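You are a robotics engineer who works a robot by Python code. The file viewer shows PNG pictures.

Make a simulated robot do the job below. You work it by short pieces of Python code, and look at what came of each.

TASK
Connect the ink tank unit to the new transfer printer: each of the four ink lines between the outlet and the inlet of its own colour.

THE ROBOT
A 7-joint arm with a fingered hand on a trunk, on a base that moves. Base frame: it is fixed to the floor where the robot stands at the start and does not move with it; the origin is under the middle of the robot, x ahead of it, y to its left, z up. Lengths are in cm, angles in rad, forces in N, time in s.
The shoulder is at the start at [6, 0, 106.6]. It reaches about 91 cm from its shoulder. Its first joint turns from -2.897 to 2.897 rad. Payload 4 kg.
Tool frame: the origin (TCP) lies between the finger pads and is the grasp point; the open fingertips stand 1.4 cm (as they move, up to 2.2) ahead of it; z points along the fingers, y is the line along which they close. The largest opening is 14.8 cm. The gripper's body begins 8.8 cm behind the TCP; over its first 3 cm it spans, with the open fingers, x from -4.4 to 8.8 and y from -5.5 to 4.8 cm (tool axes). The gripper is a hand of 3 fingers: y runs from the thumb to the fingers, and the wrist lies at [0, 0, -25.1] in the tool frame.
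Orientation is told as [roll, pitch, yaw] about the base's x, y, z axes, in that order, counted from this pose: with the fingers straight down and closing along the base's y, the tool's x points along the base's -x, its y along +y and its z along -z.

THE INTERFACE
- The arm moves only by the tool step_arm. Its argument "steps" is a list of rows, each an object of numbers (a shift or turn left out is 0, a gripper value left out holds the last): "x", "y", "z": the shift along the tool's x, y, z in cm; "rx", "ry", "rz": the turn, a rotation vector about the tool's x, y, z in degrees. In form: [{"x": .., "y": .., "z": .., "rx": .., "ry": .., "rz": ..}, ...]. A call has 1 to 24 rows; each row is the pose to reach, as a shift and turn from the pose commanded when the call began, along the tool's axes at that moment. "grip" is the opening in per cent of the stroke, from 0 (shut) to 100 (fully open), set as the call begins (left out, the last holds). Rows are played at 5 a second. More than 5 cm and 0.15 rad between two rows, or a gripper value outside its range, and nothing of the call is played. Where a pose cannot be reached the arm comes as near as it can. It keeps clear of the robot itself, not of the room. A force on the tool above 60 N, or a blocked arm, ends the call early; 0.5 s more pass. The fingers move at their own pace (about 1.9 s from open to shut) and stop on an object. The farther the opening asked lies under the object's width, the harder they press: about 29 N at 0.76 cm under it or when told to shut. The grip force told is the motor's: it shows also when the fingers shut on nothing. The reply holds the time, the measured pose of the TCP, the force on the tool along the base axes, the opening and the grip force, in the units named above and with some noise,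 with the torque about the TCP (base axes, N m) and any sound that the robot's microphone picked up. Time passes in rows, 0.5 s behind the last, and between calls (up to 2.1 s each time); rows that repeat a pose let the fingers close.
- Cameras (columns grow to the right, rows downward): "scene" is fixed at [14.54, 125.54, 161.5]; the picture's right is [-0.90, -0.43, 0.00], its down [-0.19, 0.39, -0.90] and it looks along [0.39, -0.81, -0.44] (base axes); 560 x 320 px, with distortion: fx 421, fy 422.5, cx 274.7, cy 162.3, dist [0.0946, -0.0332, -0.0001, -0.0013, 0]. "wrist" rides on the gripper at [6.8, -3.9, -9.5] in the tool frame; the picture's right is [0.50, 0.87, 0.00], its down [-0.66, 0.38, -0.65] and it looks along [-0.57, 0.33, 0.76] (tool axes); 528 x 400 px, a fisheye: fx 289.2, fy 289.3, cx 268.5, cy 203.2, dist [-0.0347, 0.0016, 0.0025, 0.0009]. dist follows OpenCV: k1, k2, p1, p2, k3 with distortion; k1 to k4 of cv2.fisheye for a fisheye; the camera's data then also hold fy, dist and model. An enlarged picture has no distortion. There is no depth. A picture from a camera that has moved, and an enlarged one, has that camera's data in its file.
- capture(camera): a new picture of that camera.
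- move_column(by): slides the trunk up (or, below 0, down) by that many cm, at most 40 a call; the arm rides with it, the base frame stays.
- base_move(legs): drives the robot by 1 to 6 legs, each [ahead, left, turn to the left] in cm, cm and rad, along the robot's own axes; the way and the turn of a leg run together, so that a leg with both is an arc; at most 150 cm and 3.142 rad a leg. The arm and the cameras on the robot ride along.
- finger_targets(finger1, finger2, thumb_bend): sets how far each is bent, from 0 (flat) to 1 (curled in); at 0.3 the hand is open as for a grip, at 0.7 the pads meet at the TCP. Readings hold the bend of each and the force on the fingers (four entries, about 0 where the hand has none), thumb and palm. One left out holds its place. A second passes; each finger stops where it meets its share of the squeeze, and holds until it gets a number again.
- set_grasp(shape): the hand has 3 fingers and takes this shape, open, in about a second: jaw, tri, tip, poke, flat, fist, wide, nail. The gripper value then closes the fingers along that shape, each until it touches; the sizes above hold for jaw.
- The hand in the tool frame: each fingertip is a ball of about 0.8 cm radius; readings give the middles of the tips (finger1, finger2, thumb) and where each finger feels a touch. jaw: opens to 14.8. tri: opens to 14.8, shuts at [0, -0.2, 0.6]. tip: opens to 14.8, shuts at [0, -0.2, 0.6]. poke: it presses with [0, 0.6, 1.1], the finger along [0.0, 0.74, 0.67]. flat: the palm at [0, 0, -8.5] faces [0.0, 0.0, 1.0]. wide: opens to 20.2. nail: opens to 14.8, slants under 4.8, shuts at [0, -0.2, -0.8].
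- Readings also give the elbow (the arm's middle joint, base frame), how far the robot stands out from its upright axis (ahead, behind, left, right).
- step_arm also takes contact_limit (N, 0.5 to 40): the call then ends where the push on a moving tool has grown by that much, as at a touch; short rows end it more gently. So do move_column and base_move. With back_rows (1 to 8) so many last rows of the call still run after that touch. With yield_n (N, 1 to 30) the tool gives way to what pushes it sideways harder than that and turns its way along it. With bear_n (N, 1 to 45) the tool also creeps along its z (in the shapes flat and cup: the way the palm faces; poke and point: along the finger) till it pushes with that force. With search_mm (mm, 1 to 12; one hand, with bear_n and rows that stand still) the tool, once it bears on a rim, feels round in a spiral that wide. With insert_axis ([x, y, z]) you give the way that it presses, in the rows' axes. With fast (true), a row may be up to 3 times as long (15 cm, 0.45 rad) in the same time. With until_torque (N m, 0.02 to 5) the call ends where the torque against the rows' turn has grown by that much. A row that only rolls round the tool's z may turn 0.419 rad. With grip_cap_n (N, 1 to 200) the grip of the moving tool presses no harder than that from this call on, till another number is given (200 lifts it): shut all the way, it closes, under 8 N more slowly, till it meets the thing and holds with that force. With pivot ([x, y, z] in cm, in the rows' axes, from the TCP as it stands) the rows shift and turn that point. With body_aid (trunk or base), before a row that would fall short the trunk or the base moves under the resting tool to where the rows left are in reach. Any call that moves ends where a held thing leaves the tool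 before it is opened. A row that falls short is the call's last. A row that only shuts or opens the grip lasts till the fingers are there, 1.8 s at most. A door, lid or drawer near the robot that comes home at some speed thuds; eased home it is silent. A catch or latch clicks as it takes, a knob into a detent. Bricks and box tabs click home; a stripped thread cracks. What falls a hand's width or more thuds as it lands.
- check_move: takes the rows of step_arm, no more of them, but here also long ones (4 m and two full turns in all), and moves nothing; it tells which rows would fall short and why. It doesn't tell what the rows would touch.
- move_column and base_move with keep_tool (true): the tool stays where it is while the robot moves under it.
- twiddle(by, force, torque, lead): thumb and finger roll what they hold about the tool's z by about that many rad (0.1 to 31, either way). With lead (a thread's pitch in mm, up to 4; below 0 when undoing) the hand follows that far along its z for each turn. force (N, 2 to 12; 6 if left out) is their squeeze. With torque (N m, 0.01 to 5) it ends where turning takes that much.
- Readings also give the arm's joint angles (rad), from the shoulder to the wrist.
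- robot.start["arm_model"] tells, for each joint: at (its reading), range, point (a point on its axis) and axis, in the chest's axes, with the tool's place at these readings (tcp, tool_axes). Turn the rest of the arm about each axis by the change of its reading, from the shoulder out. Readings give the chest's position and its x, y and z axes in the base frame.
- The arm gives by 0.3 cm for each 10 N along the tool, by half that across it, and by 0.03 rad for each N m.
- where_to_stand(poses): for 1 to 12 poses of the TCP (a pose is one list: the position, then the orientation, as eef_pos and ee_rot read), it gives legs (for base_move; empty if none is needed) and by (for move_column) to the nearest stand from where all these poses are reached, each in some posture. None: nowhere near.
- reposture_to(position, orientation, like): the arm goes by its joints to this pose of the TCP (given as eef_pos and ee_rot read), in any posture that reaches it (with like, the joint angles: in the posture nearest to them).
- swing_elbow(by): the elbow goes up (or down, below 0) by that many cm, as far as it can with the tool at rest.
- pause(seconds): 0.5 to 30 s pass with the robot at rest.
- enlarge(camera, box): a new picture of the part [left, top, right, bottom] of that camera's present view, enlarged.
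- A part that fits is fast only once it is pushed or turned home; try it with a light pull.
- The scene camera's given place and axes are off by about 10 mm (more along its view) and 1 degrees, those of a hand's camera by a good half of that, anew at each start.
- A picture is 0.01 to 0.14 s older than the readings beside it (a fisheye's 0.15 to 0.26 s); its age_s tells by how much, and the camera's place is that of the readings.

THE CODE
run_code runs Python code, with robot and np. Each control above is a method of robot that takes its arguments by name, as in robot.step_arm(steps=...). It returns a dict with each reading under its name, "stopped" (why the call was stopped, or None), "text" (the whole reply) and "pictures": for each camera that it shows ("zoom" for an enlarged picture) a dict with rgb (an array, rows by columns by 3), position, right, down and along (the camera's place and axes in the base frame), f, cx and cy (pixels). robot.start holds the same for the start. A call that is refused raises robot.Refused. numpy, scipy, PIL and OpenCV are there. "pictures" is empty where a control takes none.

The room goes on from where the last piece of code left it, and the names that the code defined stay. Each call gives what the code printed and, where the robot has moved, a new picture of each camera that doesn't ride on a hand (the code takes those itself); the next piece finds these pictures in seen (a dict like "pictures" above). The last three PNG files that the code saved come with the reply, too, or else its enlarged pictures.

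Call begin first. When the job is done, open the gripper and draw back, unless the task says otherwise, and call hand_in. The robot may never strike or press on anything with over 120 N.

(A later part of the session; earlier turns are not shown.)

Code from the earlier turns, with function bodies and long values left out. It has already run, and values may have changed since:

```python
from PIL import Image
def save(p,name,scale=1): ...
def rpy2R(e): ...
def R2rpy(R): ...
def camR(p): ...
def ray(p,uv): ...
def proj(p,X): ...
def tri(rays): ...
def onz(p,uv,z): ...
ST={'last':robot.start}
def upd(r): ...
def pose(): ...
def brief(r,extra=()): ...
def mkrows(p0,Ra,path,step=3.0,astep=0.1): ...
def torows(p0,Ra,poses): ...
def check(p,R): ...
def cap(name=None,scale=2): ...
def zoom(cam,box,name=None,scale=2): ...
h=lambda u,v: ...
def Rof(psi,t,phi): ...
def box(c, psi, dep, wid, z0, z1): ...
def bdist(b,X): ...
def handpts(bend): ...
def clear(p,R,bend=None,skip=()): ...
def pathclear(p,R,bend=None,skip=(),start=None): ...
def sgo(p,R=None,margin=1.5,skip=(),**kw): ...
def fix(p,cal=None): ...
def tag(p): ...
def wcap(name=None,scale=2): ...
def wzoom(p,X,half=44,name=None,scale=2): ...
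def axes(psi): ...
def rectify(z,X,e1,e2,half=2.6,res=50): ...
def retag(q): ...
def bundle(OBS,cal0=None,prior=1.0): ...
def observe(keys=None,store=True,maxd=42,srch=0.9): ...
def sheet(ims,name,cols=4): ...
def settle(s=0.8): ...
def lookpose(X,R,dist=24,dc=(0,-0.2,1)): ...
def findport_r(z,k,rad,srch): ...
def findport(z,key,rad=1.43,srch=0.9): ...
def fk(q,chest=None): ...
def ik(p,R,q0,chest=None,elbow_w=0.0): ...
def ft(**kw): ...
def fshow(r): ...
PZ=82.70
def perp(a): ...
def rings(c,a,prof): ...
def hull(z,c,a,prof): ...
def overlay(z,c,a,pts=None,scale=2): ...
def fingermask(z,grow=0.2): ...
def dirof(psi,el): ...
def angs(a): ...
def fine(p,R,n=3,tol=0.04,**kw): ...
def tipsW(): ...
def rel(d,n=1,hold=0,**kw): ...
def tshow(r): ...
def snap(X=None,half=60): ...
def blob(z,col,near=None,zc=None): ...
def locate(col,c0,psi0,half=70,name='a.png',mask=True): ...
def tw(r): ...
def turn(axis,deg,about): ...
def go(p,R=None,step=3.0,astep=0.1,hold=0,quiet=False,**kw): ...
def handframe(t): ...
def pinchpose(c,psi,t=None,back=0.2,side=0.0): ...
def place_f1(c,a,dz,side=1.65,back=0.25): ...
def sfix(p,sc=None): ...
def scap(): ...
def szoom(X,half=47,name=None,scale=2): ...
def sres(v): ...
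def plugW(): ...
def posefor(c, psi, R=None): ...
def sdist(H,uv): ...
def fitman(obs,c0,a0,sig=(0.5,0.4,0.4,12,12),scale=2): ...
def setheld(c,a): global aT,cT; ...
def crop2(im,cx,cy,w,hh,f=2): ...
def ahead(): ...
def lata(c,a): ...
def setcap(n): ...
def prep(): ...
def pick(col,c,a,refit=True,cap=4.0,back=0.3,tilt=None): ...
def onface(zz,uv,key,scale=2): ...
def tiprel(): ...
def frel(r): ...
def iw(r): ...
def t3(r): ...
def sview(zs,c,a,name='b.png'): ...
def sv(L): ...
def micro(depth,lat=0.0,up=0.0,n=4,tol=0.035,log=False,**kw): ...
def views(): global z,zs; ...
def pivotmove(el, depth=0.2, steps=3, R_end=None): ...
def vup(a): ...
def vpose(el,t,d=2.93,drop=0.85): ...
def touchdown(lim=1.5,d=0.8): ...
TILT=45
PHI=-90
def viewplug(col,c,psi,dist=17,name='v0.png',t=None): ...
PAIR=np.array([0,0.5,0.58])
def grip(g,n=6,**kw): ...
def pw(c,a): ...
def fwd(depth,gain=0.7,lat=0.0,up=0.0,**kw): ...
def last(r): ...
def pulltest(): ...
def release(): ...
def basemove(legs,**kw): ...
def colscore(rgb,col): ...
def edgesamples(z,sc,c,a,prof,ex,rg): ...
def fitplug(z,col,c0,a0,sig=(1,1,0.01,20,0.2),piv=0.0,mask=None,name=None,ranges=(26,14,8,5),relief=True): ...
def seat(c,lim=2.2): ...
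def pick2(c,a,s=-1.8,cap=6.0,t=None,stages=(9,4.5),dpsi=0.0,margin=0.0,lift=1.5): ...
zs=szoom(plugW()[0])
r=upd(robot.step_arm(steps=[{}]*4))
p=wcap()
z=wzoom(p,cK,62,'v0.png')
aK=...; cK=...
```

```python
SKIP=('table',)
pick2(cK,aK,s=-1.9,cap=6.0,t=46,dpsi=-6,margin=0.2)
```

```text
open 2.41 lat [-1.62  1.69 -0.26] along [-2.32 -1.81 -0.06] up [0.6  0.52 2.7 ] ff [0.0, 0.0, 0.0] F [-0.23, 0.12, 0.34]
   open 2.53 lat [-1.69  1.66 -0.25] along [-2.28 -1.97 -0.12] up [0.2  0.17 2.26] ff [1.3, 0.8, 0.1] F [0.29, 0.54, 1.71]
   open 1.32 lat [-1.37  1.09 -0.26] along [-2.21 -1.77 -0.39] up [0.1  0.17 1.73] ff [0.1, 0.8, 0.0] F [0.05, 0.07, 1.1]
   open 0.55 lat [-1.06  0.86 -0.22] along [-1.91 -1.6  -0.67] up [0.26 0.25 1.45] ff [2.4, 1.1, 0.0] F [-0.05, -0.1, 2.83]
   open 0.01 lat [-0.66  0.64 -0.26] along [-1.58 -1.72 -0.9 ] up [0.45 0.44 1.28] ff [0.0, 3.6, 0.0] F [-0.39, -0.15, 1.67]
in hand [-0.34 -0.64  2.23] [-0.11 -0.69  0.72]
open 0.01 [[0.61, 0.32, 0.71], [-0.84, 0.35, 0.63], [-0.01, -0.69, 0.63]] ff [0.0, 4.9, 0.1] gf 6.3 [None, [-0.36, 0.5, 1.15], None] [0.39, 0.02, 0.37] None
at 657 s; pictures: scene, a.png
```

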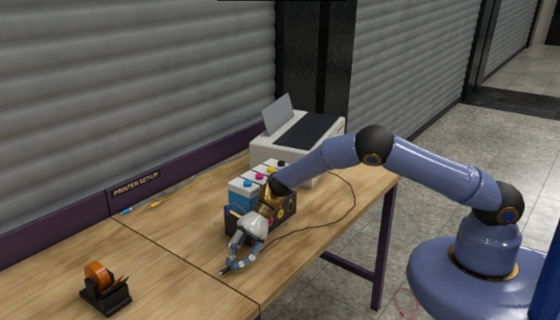

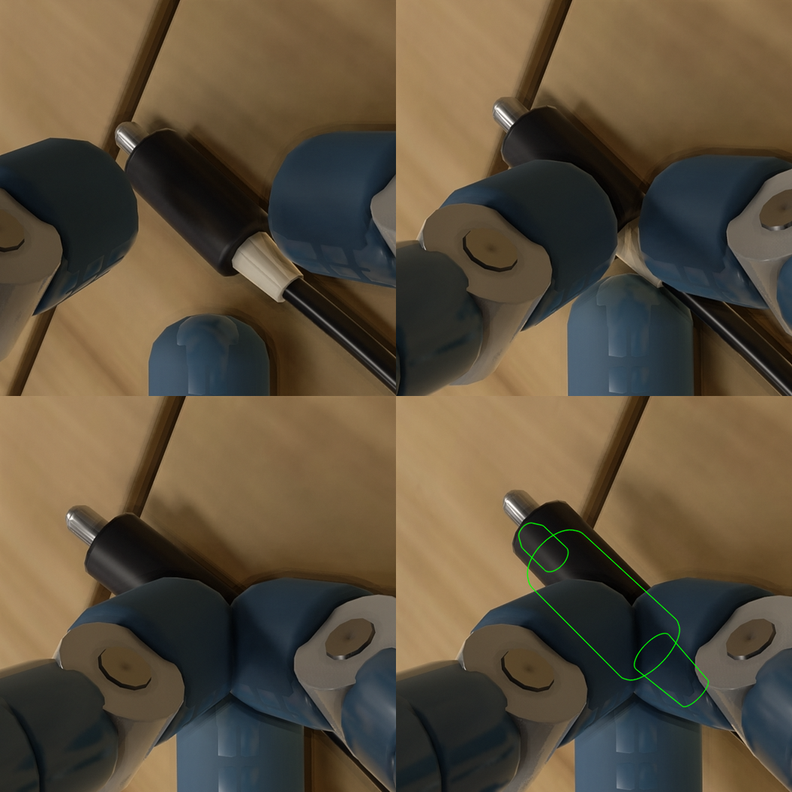

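```python
views();t3(settle(0.5));print(pose()[0])
```

```text
open 0.01 [[0.61, 0.32, 0.71], [-0.84, 0.35, 0.63], [-0.01, -0.69, 0.63]] ff [0.0, 4.9, 0.1] gf 5.5 [None, [-0.4, 0.46, 1.23], None] [0.25, 0.16, -0.41] None
[66.18 47.34 85.4 ]
at 657 s; pictures: scene, v0.png, b.png
```

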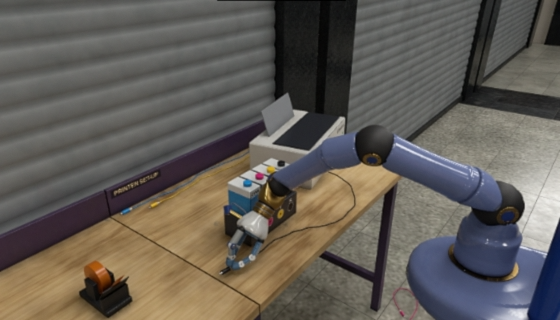

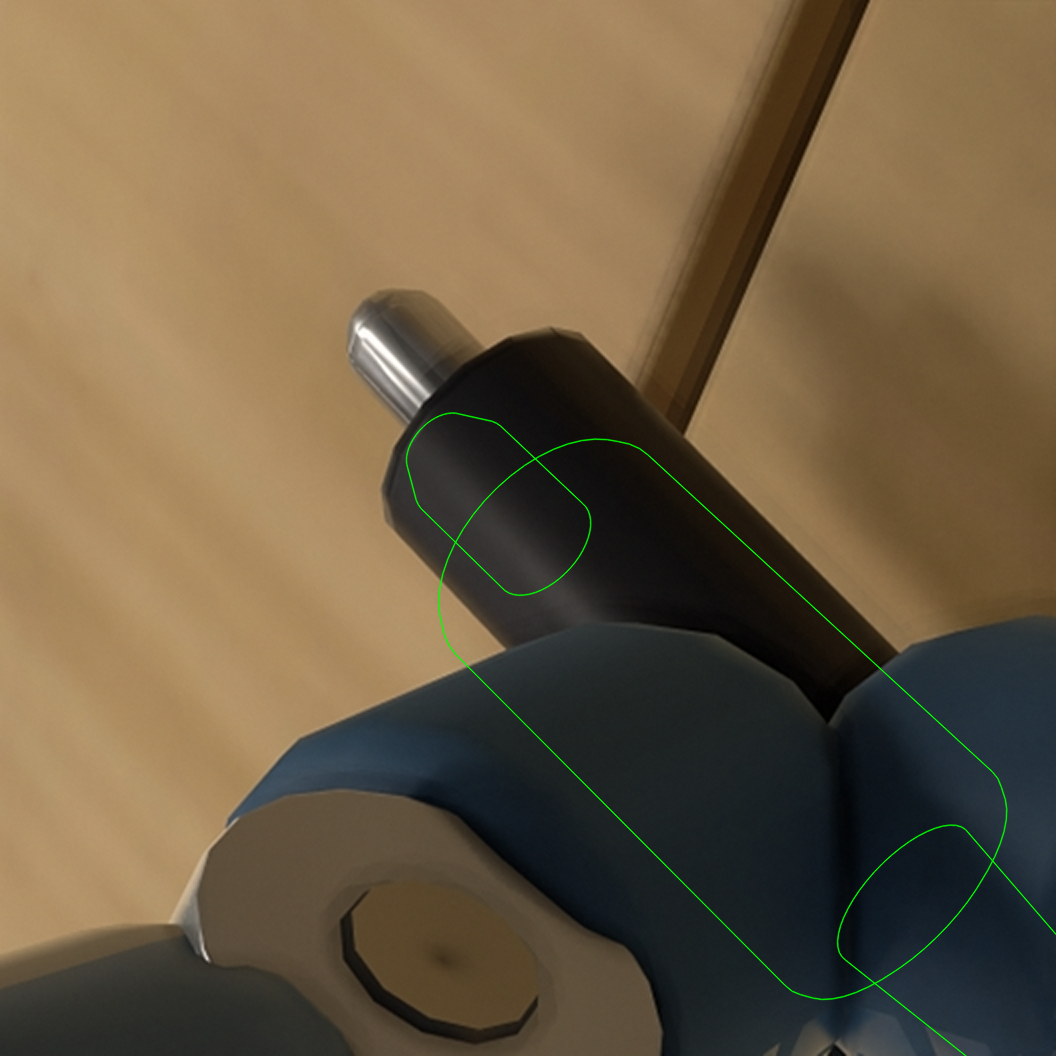

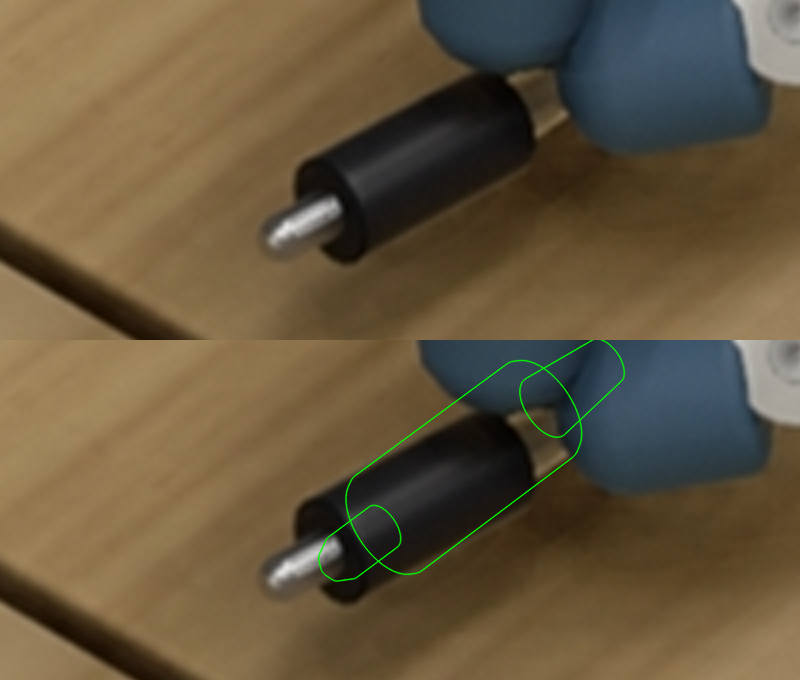

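```python
c,a=fitman([(z,'B',[(385,500),(450,578),(505,640),(555,328),(640,395),(750,505),(880,645),(430,400),(490,348)],1),(z,'P',[(349,340),(390,290),(440,305),(385,395),(470,335)],1),
 (zs,'B',sv([(330,152),(400,114),(460,82),(365,258),(440,213),(520,166),(296,180),(345,265)]),1),(zs,'P',sv([(261,238),(278,260),(290,212),(310,243)]),1)],*plugW(),sig=(1,0.6,0.6,15,15))
setheld(c,a);Image.fromarray(overlay(z,c,a)).resize((704,704)).save('v0.png');sview(zs,c,a);pw(c,a)
```

```text
fit [66.73 50.04 84.15] [71.9   4.38] dx [ 0.67  0.07 -0.16  5.92  4.46] rms 1.82 sd [0.02 0.01 0.02 0.47 0.62]
in hand [-0.35 -0.99  2.84] [-0.01 -0.74  0.67]
   open 0.01 lat [-0.93  0.52 -0.32] along [-2.4  -2.46 -1.7 ] up [0.53 0.56 1.31] ff [0.0, 4.9, 0.1] F [0.25, 0.16, -0.41]
at 657 s; pictures: v0.png, b.png
```

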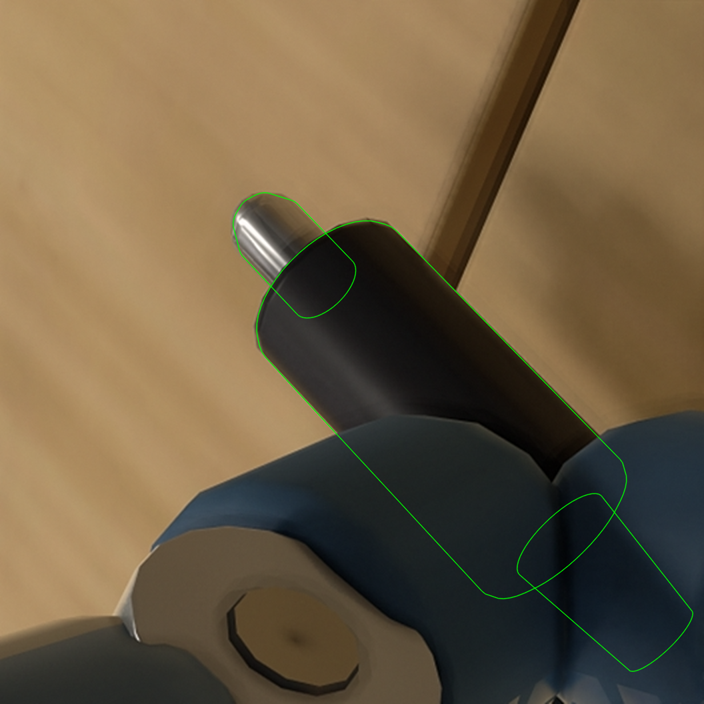

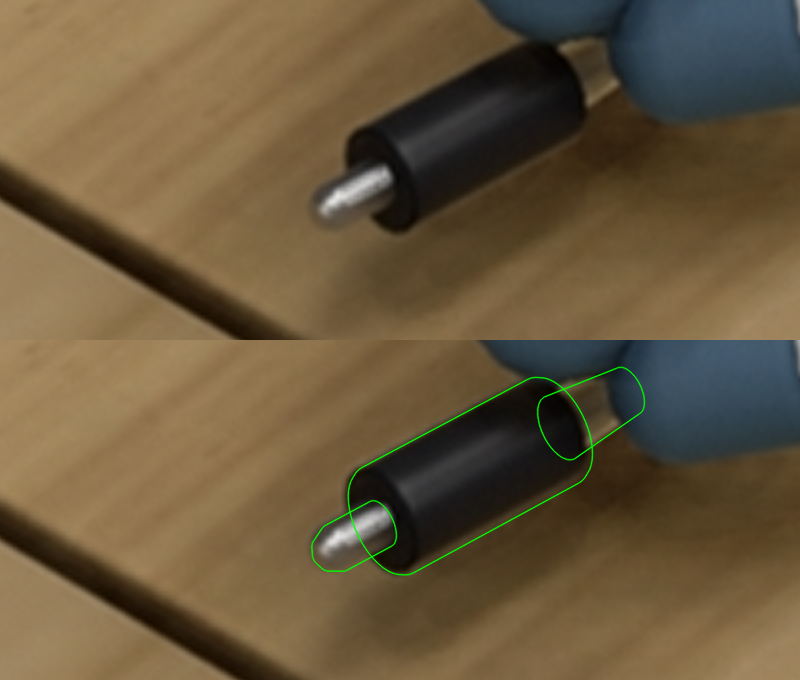

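```python
P_,R_=posefor([60.5,41,83.9],38)
r=sgo(P_,R_,step=0.7,astep=0.04,margin=0.2,skip=('table',));t3(settle(0.5));views()
```

```text
Traceback (most recent call last):
  File "code86", line 2, in <module>
    r=sgo(P_,R_,step=0.7,astep=0.04,margin=0.2,skip=('table',));t3(settle(0.5));views()
  File "code11", line 35, in sgo
    if c[0]<margin: raise RuntimeError('clearance %s'%(c,))
                    ^^^^^^^^^^^^^^^^^^^^^^^^^^^^^^^^^^^^^^^
RuntimeError: clearance (-0.3, 'bottles', 4)
at 657 s; pictures: none, as the robot has not moved
```

```python
for c_,ps in [([63,50,83.9],60),([61,46,83.9],45),([60.5,41,83.9],38),([60,42,83.9],35),([60,43,83.9],35),([59.5,42,83.9],30)]:
    P_,R_=posefor(c_,ps);print(c_,ps,clear(P_,R_,skip=('table',)),pathclear(P_,R_,skip=('table',)))
print(ST['last']['chest position'])
```

```text
[63, 50, 83.9] 60 (3.94, 'bottles', 4) (1.94, 'tank', 0)
[61, 46, 83.9] 45 (3.81, 'bottles', 4) (1.42, 'bottles', 4)
[60.5, 41, 83.9] 38 (4.46, 'bottles', 4) (-0.3, 'bottles', 4)
[60, 42, 83.9] 35 (5.67, 'bottles', 4) (0.21, 'bottles', 4)
[60, 43, 83.9] 35 (5.87, 'bottles', 4) (0.56, 'bottles', 4)
[59.5, 42, 83.9] 30 (7.02, 'bottles', 4) (0.43, 'bottles', 4)
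[0.0, 21.71, 106.57]
at 657 s; pictures: none, as the robot has not moved
```

```python
for c_,ps in [([62.5,50,83.9],58),([60.5,46,83.9],42),([60,42,83.9],33)]:
    P_,R_=posefor(c_,ps);r=sgo(P_,R_,step=0.7,astep=0.04,margin=1.0,skip=('table',),quiet=True);t3(r)
settle(0.5);views()
```

```text
open 0.01 [[0.61, 0.32, 0.71], [-0.84, 0.35, 0.63], [0.01, -0.71, 0.63]] ff [0.0, 4.4, 0.0] gf 5.7 [None, [-0.39, 0.45, 1.21], None] None None
open 0.01 [[0.61, 0.32, 0.71], [-0.68, 0.43, 0.6], [0.01, -0.71, 0.63]] ff [0.1, 4.4, 0.0] gf 5.9 [None, [-0.4, 0.5, 1.17], None] None None
open 0.01 [[0.61, 0.32, 0.71], [-0.71, 0.33, 0.5], [0.01, -0.71, 0.63]] ff [0.0, 4.6, 0.1] gf 6.4 [None, [-0.46, 0.36, 1.1], None] None None
at 664 s; pictures: scene, v0.png, b.png
```

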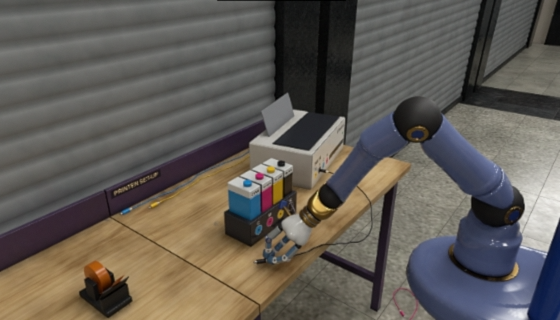

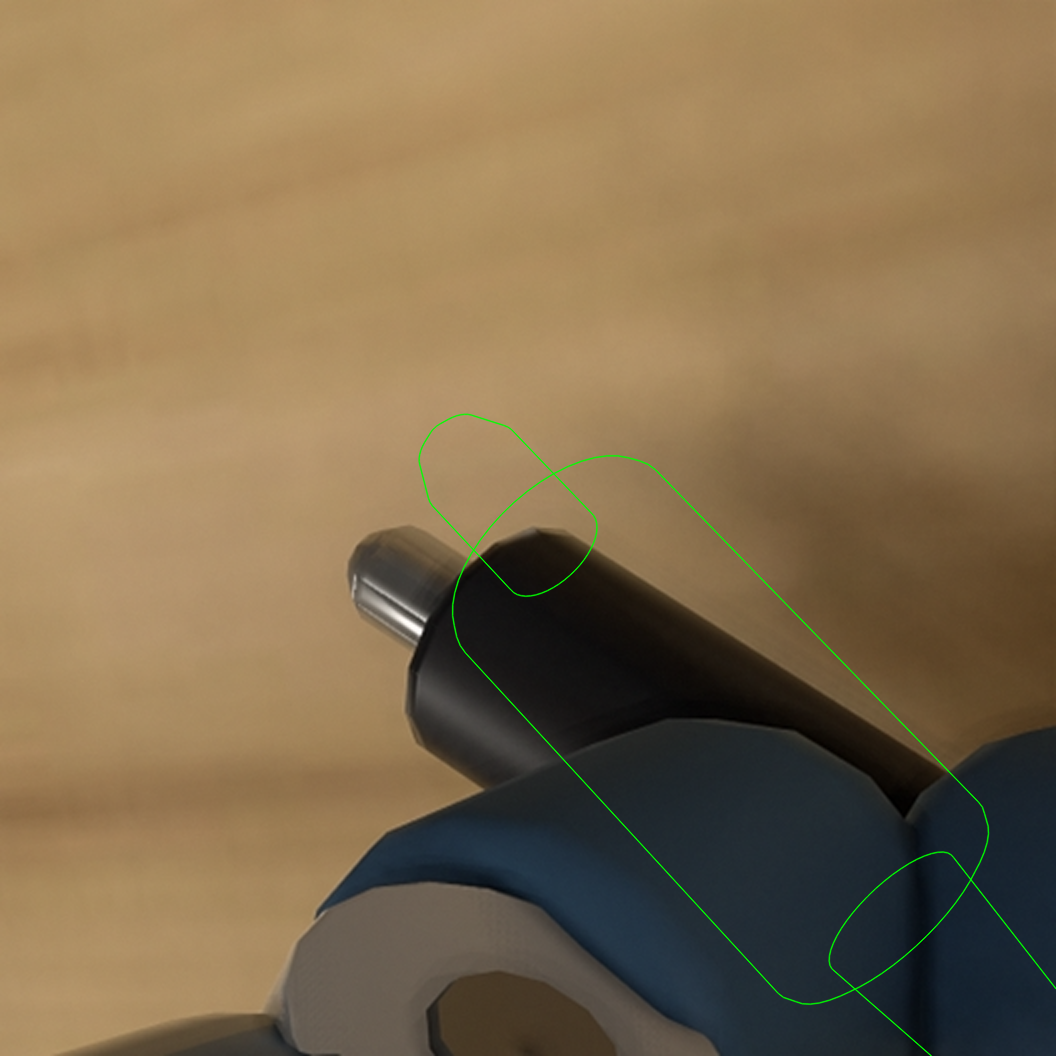

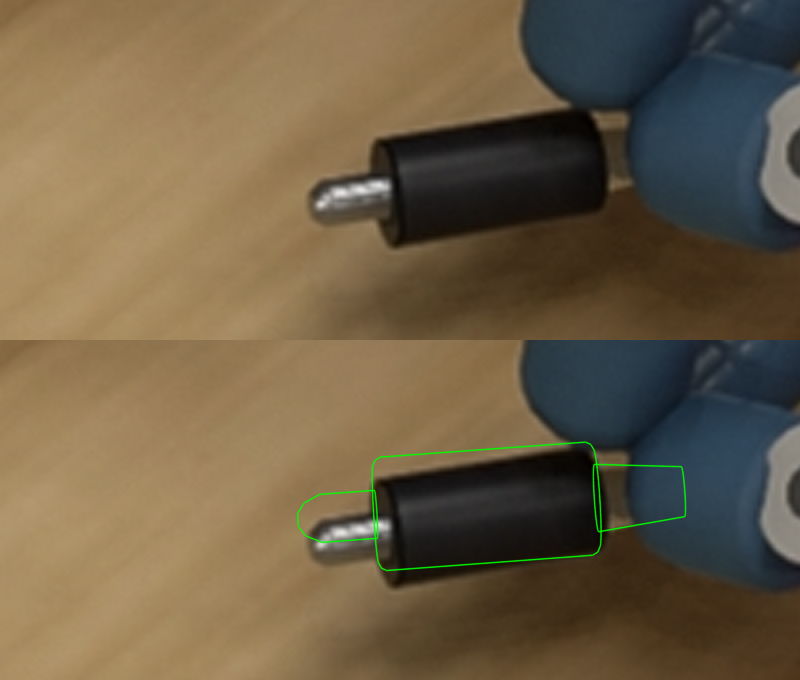

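```python
c,a=fitman([(z,'B',[(408,705),(420,742),(485,785),(540,528),(590,540),(760,650),(930,760),(420,645),(475,558)],1),(z,'P',[(349,575),(400,526),(435,535),(385,625),(465,555)],1),
 (zs,'B',sv([(395,137),(480,124),(575,110),(400,245),(500,227),(590,212),(372,160),(382,225)]),1),(zs,'P',sv([(308,202),(335,225),(345,176),(370,220)]),1)],*plugW(),sig=(1,0.6,0.6,15,15))
setheld(c,a);pw(c,a)
d=c[2]-PZ
r=rel([0,0,-(d-0.15)],n=8,hold=1);r=touchdown(1.5,0.5);c,a=plugW();print(c);pw(c,a)
ims=[snap(c,70)['rgb']]
grip(7,8,grip_cap_n=200);c[2]=PZ;a[2]=0;a/=np.linalg.norm(a);pw(c,a);ims.append(snap(c,70)['rgb'])
seat(c);pw(c,a);z=snap(c,70);ims.append(z['rgb']);sheet(ims,'a.png',2);zs=szoom(c+a);sview(zs,c,a)
```

```text
fit [59.96 42.31 84.09] [45.03  4.28] dx [  0.    -0.24   0.05 -11.87   4.23] rms 0.99 sd [0.02 0.01 0.02 0.38 0.67]
in hand [-0.59 -1.02  2.8 ] [-0.21 -0.77  0.6 ]
   open 0.01 lat [-0.65  0.67 -0.22] along [-2.54 -2.39 -1.66] up [0.66 0.81 1.41] ff [0.0, 4.6, 0.0] F [-0.05, -0.18, 0.11]
  touchdown: stopped in row 10: the force on the tool [-0.5, -0.4, 1.4]
[59.84 42.36 82.3 ]
   open 0.01 lat [-0.65  0.65 -0.22] along [-2.54 -2.33 -1.66] up [0.66 0.79 1.41] ff [0.0, 4.5, 0.0] F [0.52, -0.17, 1.46]
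   open 1.03 lat [-1.11  1.06 -0.37] along [-3.04 -2.59 -1.4 ] up [0.16 0.23 1.44] ff [0.1, 0.0, 0.0] F [0.02, 0.08, 0.32]
   open 1.1 lat [-1.31  0.94 -0.51] along [-2.87 -2.4  -1.29] up [0.22 0.26 1.5 ] ff [0.6, 0.8, 0.0] F [0.32, 0.02, 0.99]
at 673 s; pictures: scene, a.png, b.png
```

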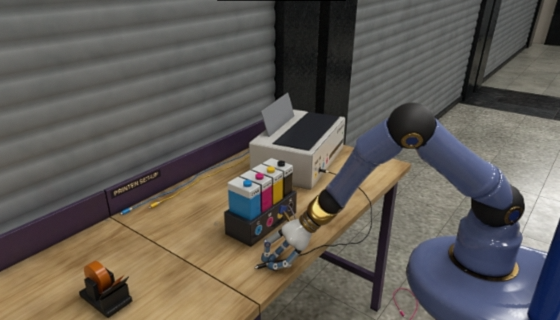

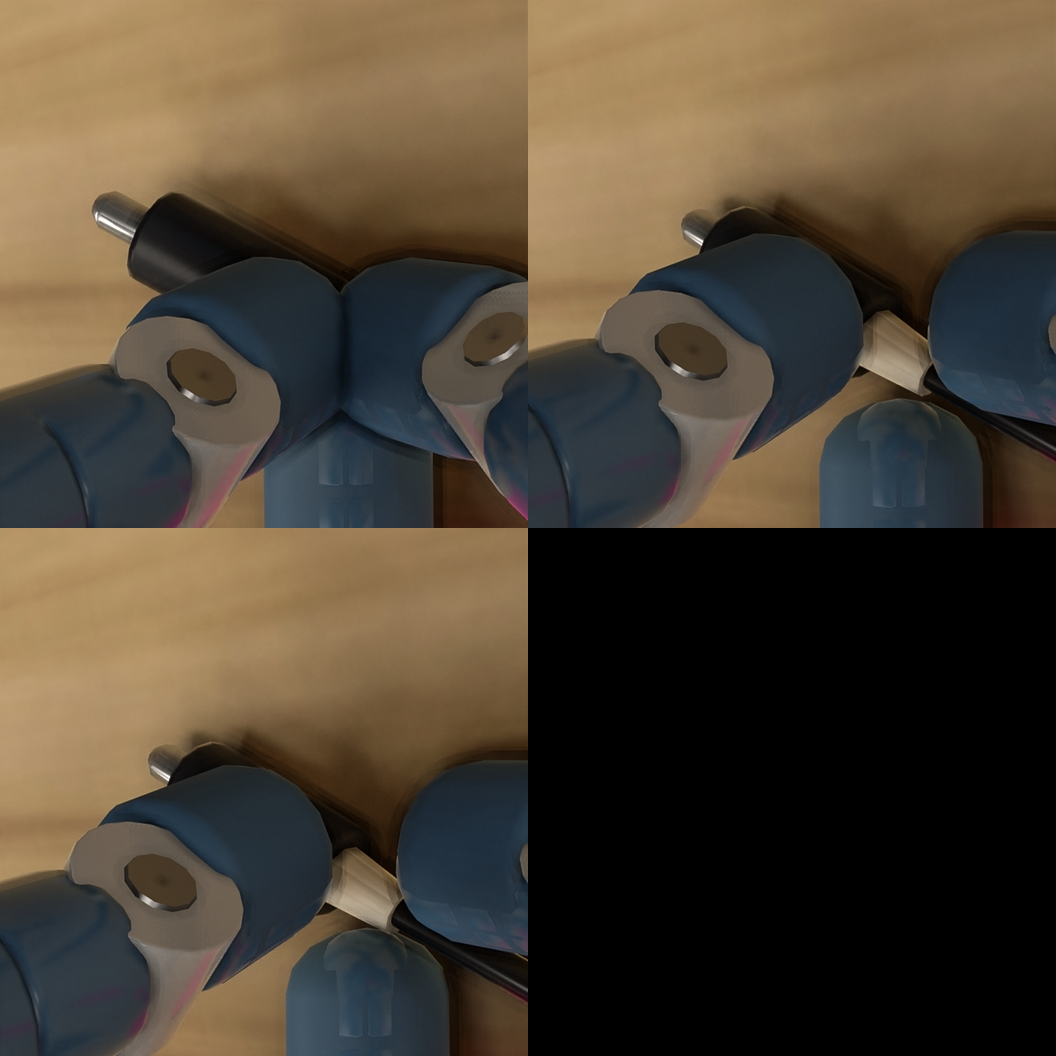

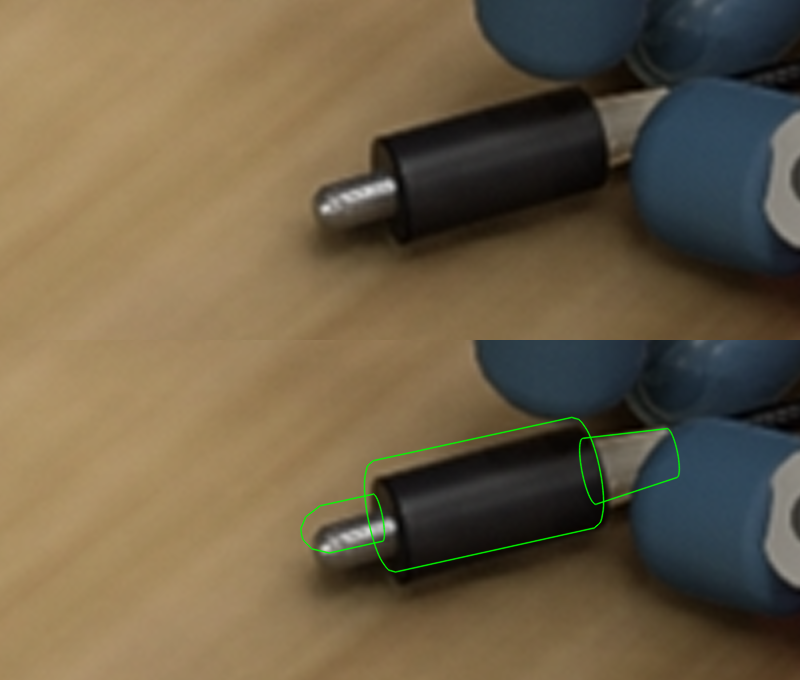

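```python
grip(16);rel([0,0,2.0],n=4,hold=1)
R=Rof(45,45,-90);P=lookpose(c,R,17,dc=(0,-0.27,1));r=sgo(P,R,quiet=True,margin=0.5);settle(0.6)
cK,aK=locate('K',c,45,half=62,name='v0.png',mask=False);z=snap(cK,62);save(z,'v1.png',2)
```

```text
fit [59.62 42.48 82.7 ] [47.25  0.  ] dx [-0.18  0.12 -0.    3.93  0.  ] n [51, 15] med 0.98
at 678 s; pictures: scene, v0.png, v1.png
```

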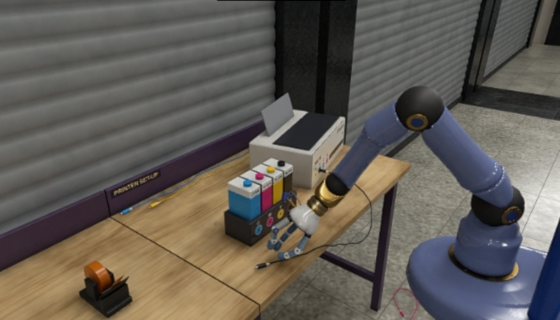

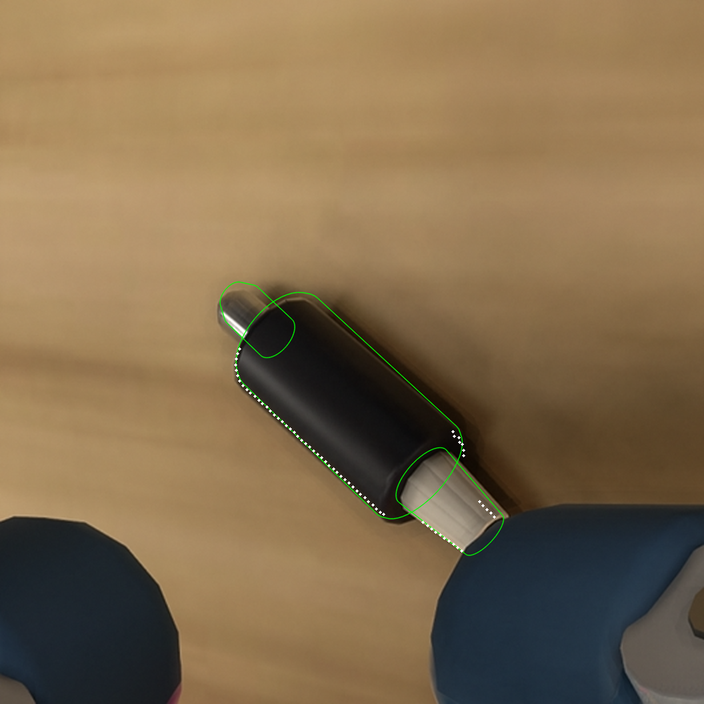

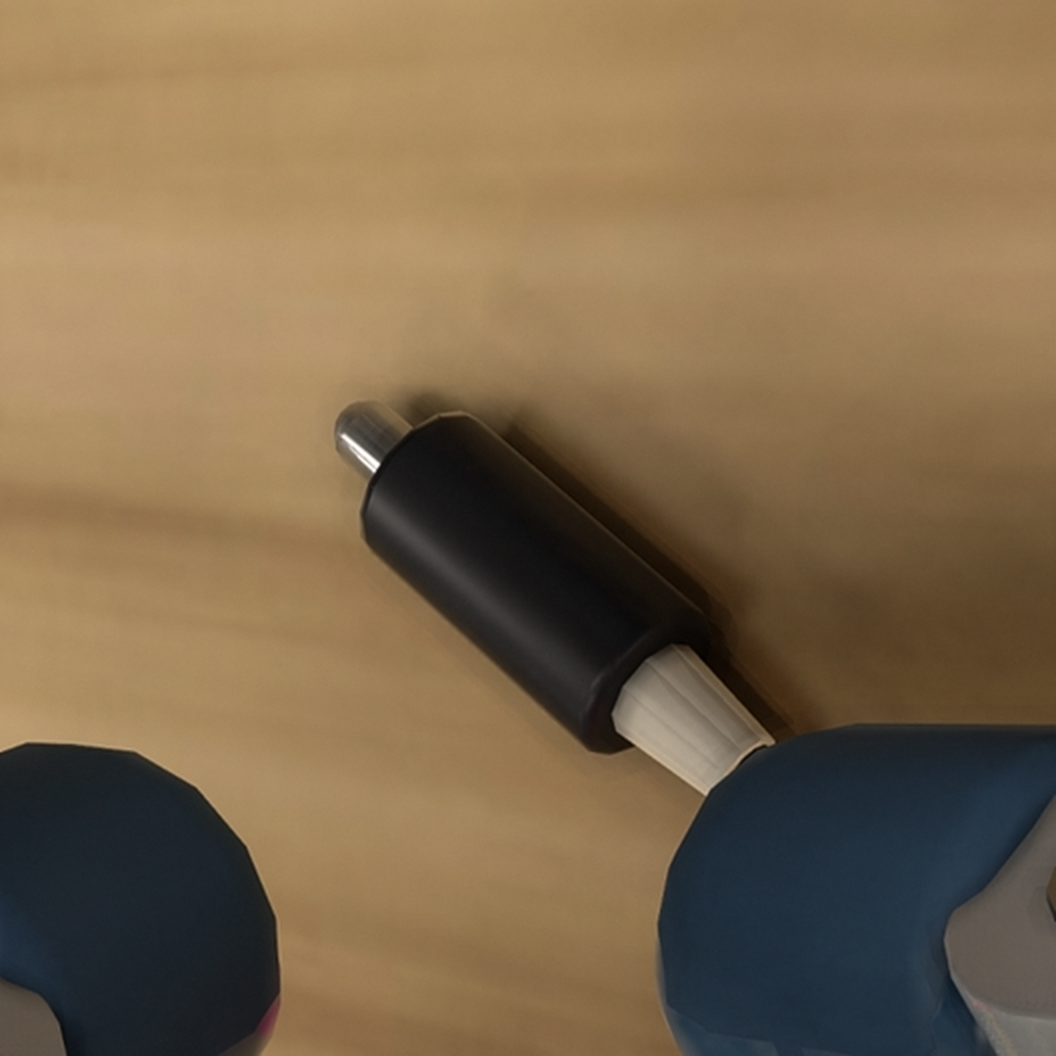

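```python
cK,aK=fitman([(z,'B',[(361,520),(370,550),(480,650),(590,748),(445,411),(475,418),(590,518),(700,615),(378,470),(410,432)],1),(z,'P',[(335,430),(360,402),(385,404),(355,468)],1),(z,'R',[(730,687),(770,735),(660,765),(700,790)],1)],cK,aK,sig=(0.5,0.5,0.01,12,0.2))
def pick3(c,a,s=-2.1,cap=6.0,t=None,stages=(9,4.5),dpsi=0.0,margin=0.0,lift=1.5,sink=0.2,fmin=1.8):
    psi=angs(a)[0]+dpsi;R=Rof(psi,t or TILT,PHI);P=c+s*a+[0,0,0.2]-R@PAIR
    setcap(200);grip(16)
    sgo(P+[0,0,3],R,margin=margin,quiet=True,skip=SKIP);go(P+[0,0,1.2],R,step=0.5,quiet=True,hold=2,contact_limit=6.0);fine(P+[0,0,0.8],R,tol=0.08,contact_limit=6.0);pw(c,a)
    ims=[snap(c,70)['rgb']]
    def seat2():
        for i in range(4):
            up=tipsW()[:2,2].mean()-c[2]
            r=rel([0,0,-(max(up-0.1,0)+0.2)],n=int(np.clip((up+0.15)/0.05,4,24)),contact_limit=2.5);r=settle(0.5)
            up=tipsW()[:2,2].mean()-c[2]
            if r['mean force'][2]>fmin or up<0.05:break
    for g in stages:
        seat2();pw(c,a);grip(g)
    seat2();pw(c,a);ims.append(snap(c,70)['rgb'])
    P0,R0=pose();rows=torows(P0,R0,[(P0-[0,0,sink*min(1,(i+1)/4)],R0) for i in range(10)])
    upd(robot.step_arm(steps=rows,grip=0,grip_cap_n=cap));settle(0.7);pw(c,a);ims.append(snap(c,70)['rgb'])
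    setheld(c+0.2*a,a)
    z0=pose()[0][2]
    for i in range(3):
        d=z0+lift-pose()[0][2]
        if d>0.3: r=rel([0,0,d],n=max(2,int(d/0.25)),hold=2)
    t3(r);zz=snap(plugW()[0],70);ims.append(overlay(zz,*plugW(),scale=1))
    Image.fromarray(np.vstack([np.hstack(ims[:2]),np.hstack(ims[2:])])).resize((792,792),Image.LANCZOS).save('a.png')
pick3(cK,aK);views()
```

```text
fit [59.57 42.48 82.7 ] [48.9   0.01] dx [-0.03 -0.04  0.   -1.65  0.01] rms 1.15 sd [0.01 0.01 0.01 0.26 0.19]
   open 2.35 lat [-1.69  1.68  0.04] along [-2.4  -2.45 -0.43] up [0.61 0.53 2.76] ff [0.0, 0.0, 0.0] F [0.01, -0.05, 0.14]
   open 2.39 lat [-1.85  1.52 -0.12] along [-2.46 -2.51 -0.49] up [0.23 0.15 2.38] ff [1.7, 0.8, 0.0] F [0.03, 0.38, 2.39]
   open 1.24 lat [-1.28  1.11 -0.2 ] along [-2.18 -2.24 -0.68] up [0.01 0.07 1.58] ff [1.3, 0.7, 0.1] F [0.1, -0.36, 1.96]
   open 0.63 lat [-1.15  0.84 -0.15] along [-2.1  -2.11 -1.03] up [0.11 0.14 1.29] ff [1.3, 2.1, 0.0] F [0.54, -0.09, 2.13]
   open 0.0 lat [-0.96  0.6  -0.16] along [-2.   -1.97 -1.36] up [0.29 0.15 1.03] ff [5.9, 5.7, 8.9] F [-1.89, -1.09, 6.39]
in hand [-0.16 -1.09  2.4 ] [ 0.   -0.71  0.71]
open 0.0 [[0.68, 0.27, 0.6], [-0.74, 0.28, 0.59], [-0.01, -0.71, 0.57]] ff [0.1, 0.0, 0.0] gf 5.2 None [-0.15, -0.1, -0.29] None
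at 701 s; pictures: scene, a.png, v0.png, b.png
```

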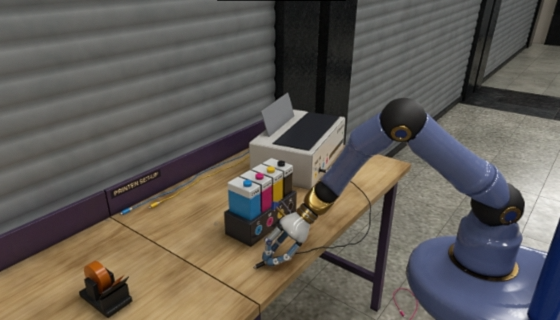

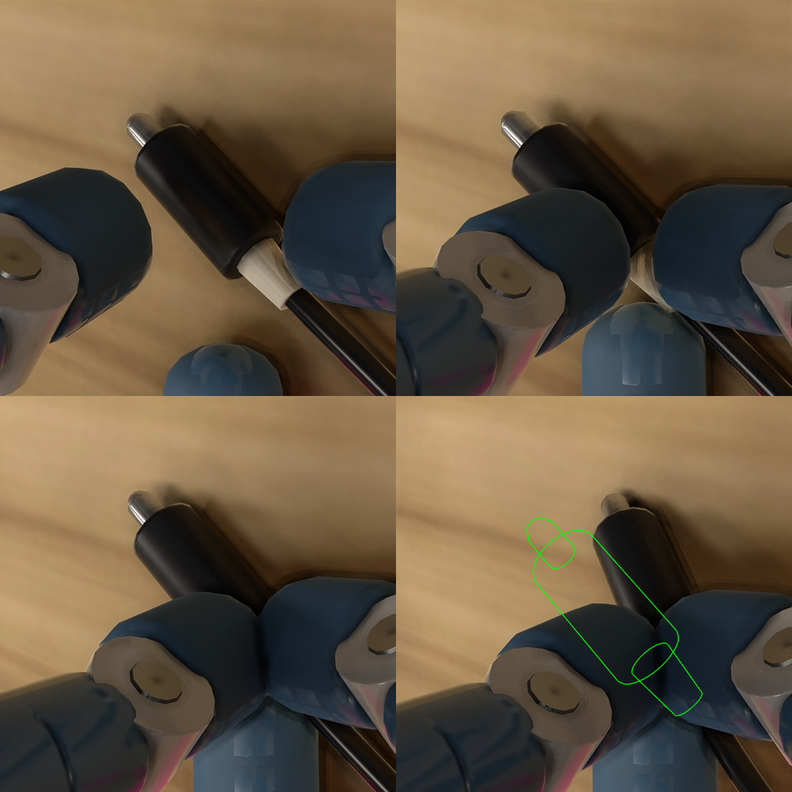

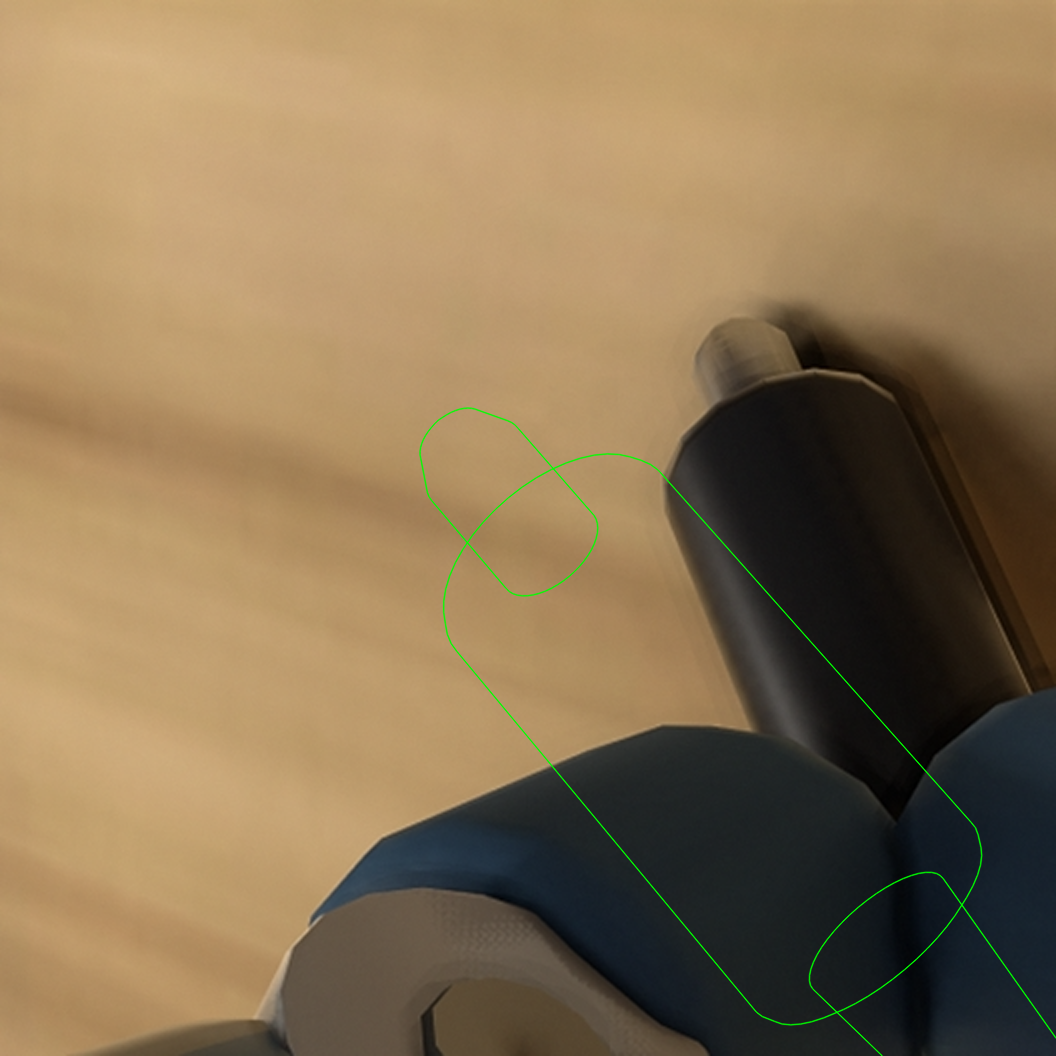

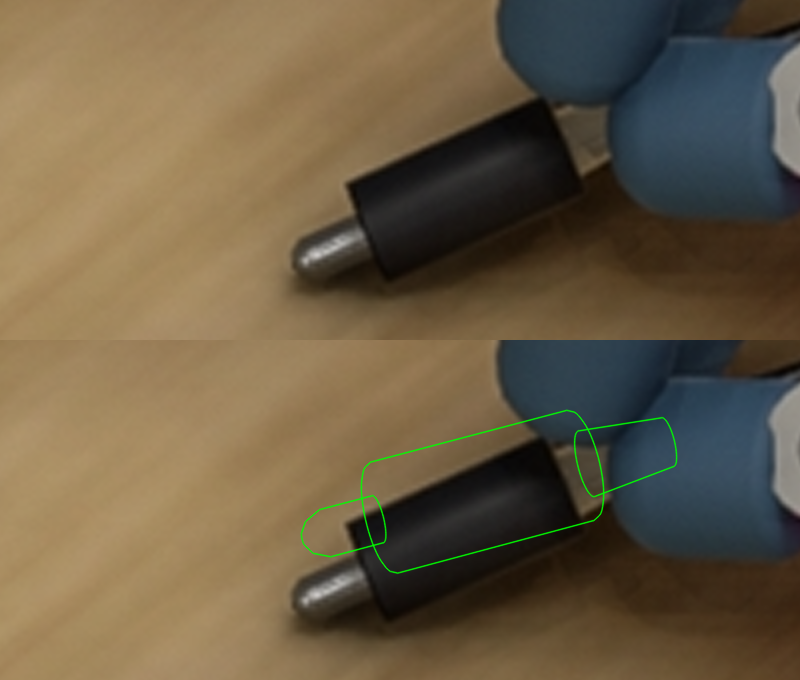

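```python
r=rel([0,0,2.5],n=10,hold=2);t3(settle(0.5));views()
```

```text
open 0.0 [[0.68, 0.27, 0.6], [-0.67, 0.3, 0.53], [-0.01, -0.71, 0.57]] ff [0.0, 0.1, 0.0] gf 5.9 None [-0.31, 0.26, -0.17] None
at 704 s; pictures: scene, v0.png, b.png
```

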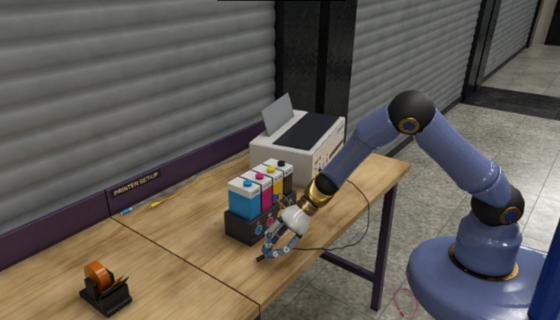

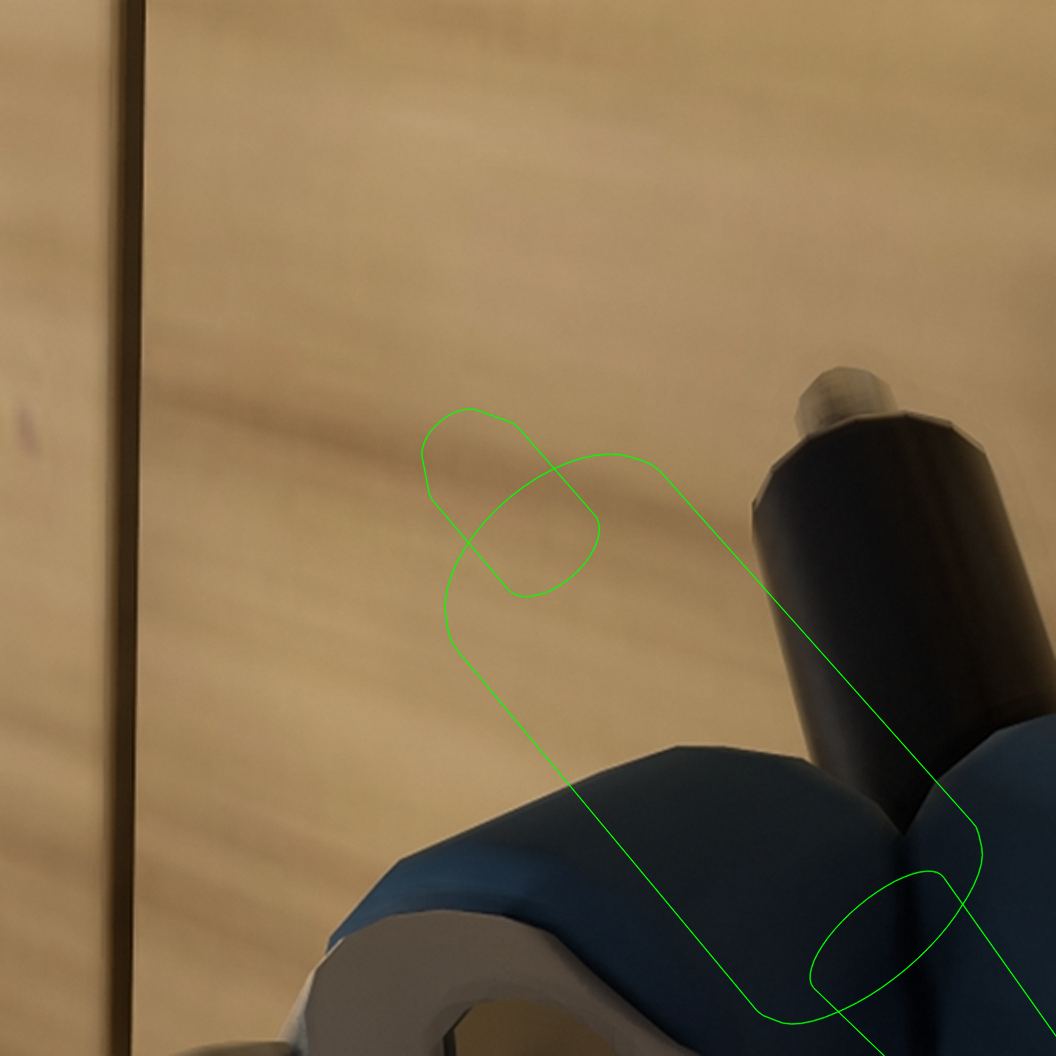

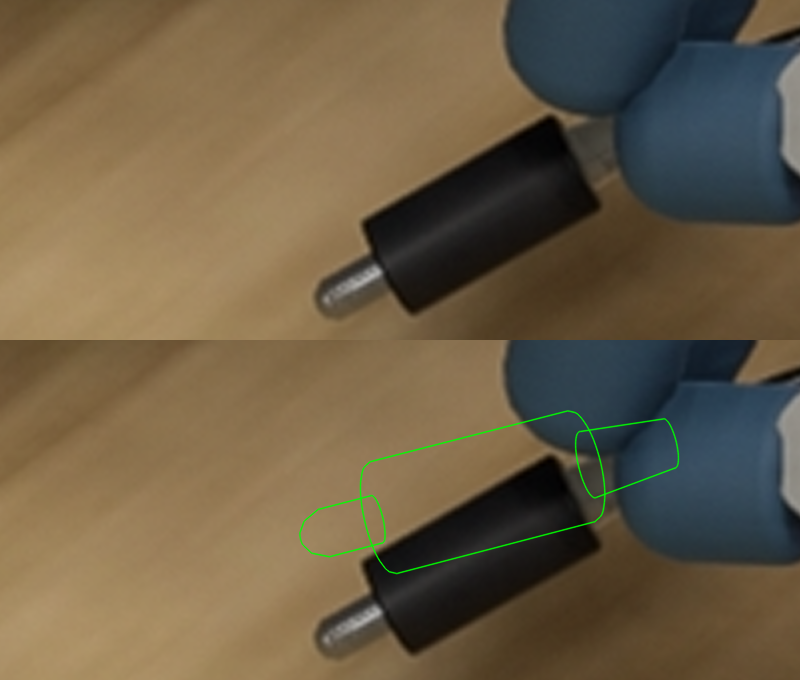

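```python
c0,a0=plugW();a0=dirof(48,-25);c0=c0+[0,0,-0.7]
c,a=fitman([(z,'B',[(752,510),(780,640),(810,755),(985,452),(1020,560),(1054,655),(775,465),(830,424),(905,412)],1),(z,'P',[(797,410),(840,367),(885,385)],1),
 (zs,'B',sv([(364,220),(460,166),(550,116),(415,314),(510,259),(598,208),(385,262),(577,160)]),1),(zs,'P',sv([(316,298),(335,319),(345,272),(365,303)]),1)],c0,a0,sig=(1,1,1,20,20))
setheld(c,a);Image.fromarray(overlay(z,c,a)).resize((704,704)).save('v0.png');sview(zs,c,a)
def inplug(c,a):
    u,v=perp(a);lat=np.cross([0,0,1.],a);lat/=np.linalg.norm(lat);up=np.cross(a,lat);T=tipsW()-c;print('tips in plug frame: along',T@a,'lat',T@lat,'up',T@up)
inplug(c,a)
```

```text
fit [59.96 42.45 85.3 ] [ 41.51 -25.79] dx [ 0.09  0.34 -0.53  5.84 -0.94] rms 1.02 sd [0.02 0.01 0.02 0.53 0.53]
in hand [ 0.18 -0.13  3.16] [ 0.12 -0.32  0.94]
tips in plug frame: along [-2.48 -2.71 -2.27] lat [-0.77  0.56  0.  ] up [0.51 0.43 1.4 ]
at 704 s; pictures: v0.png, b.png
```

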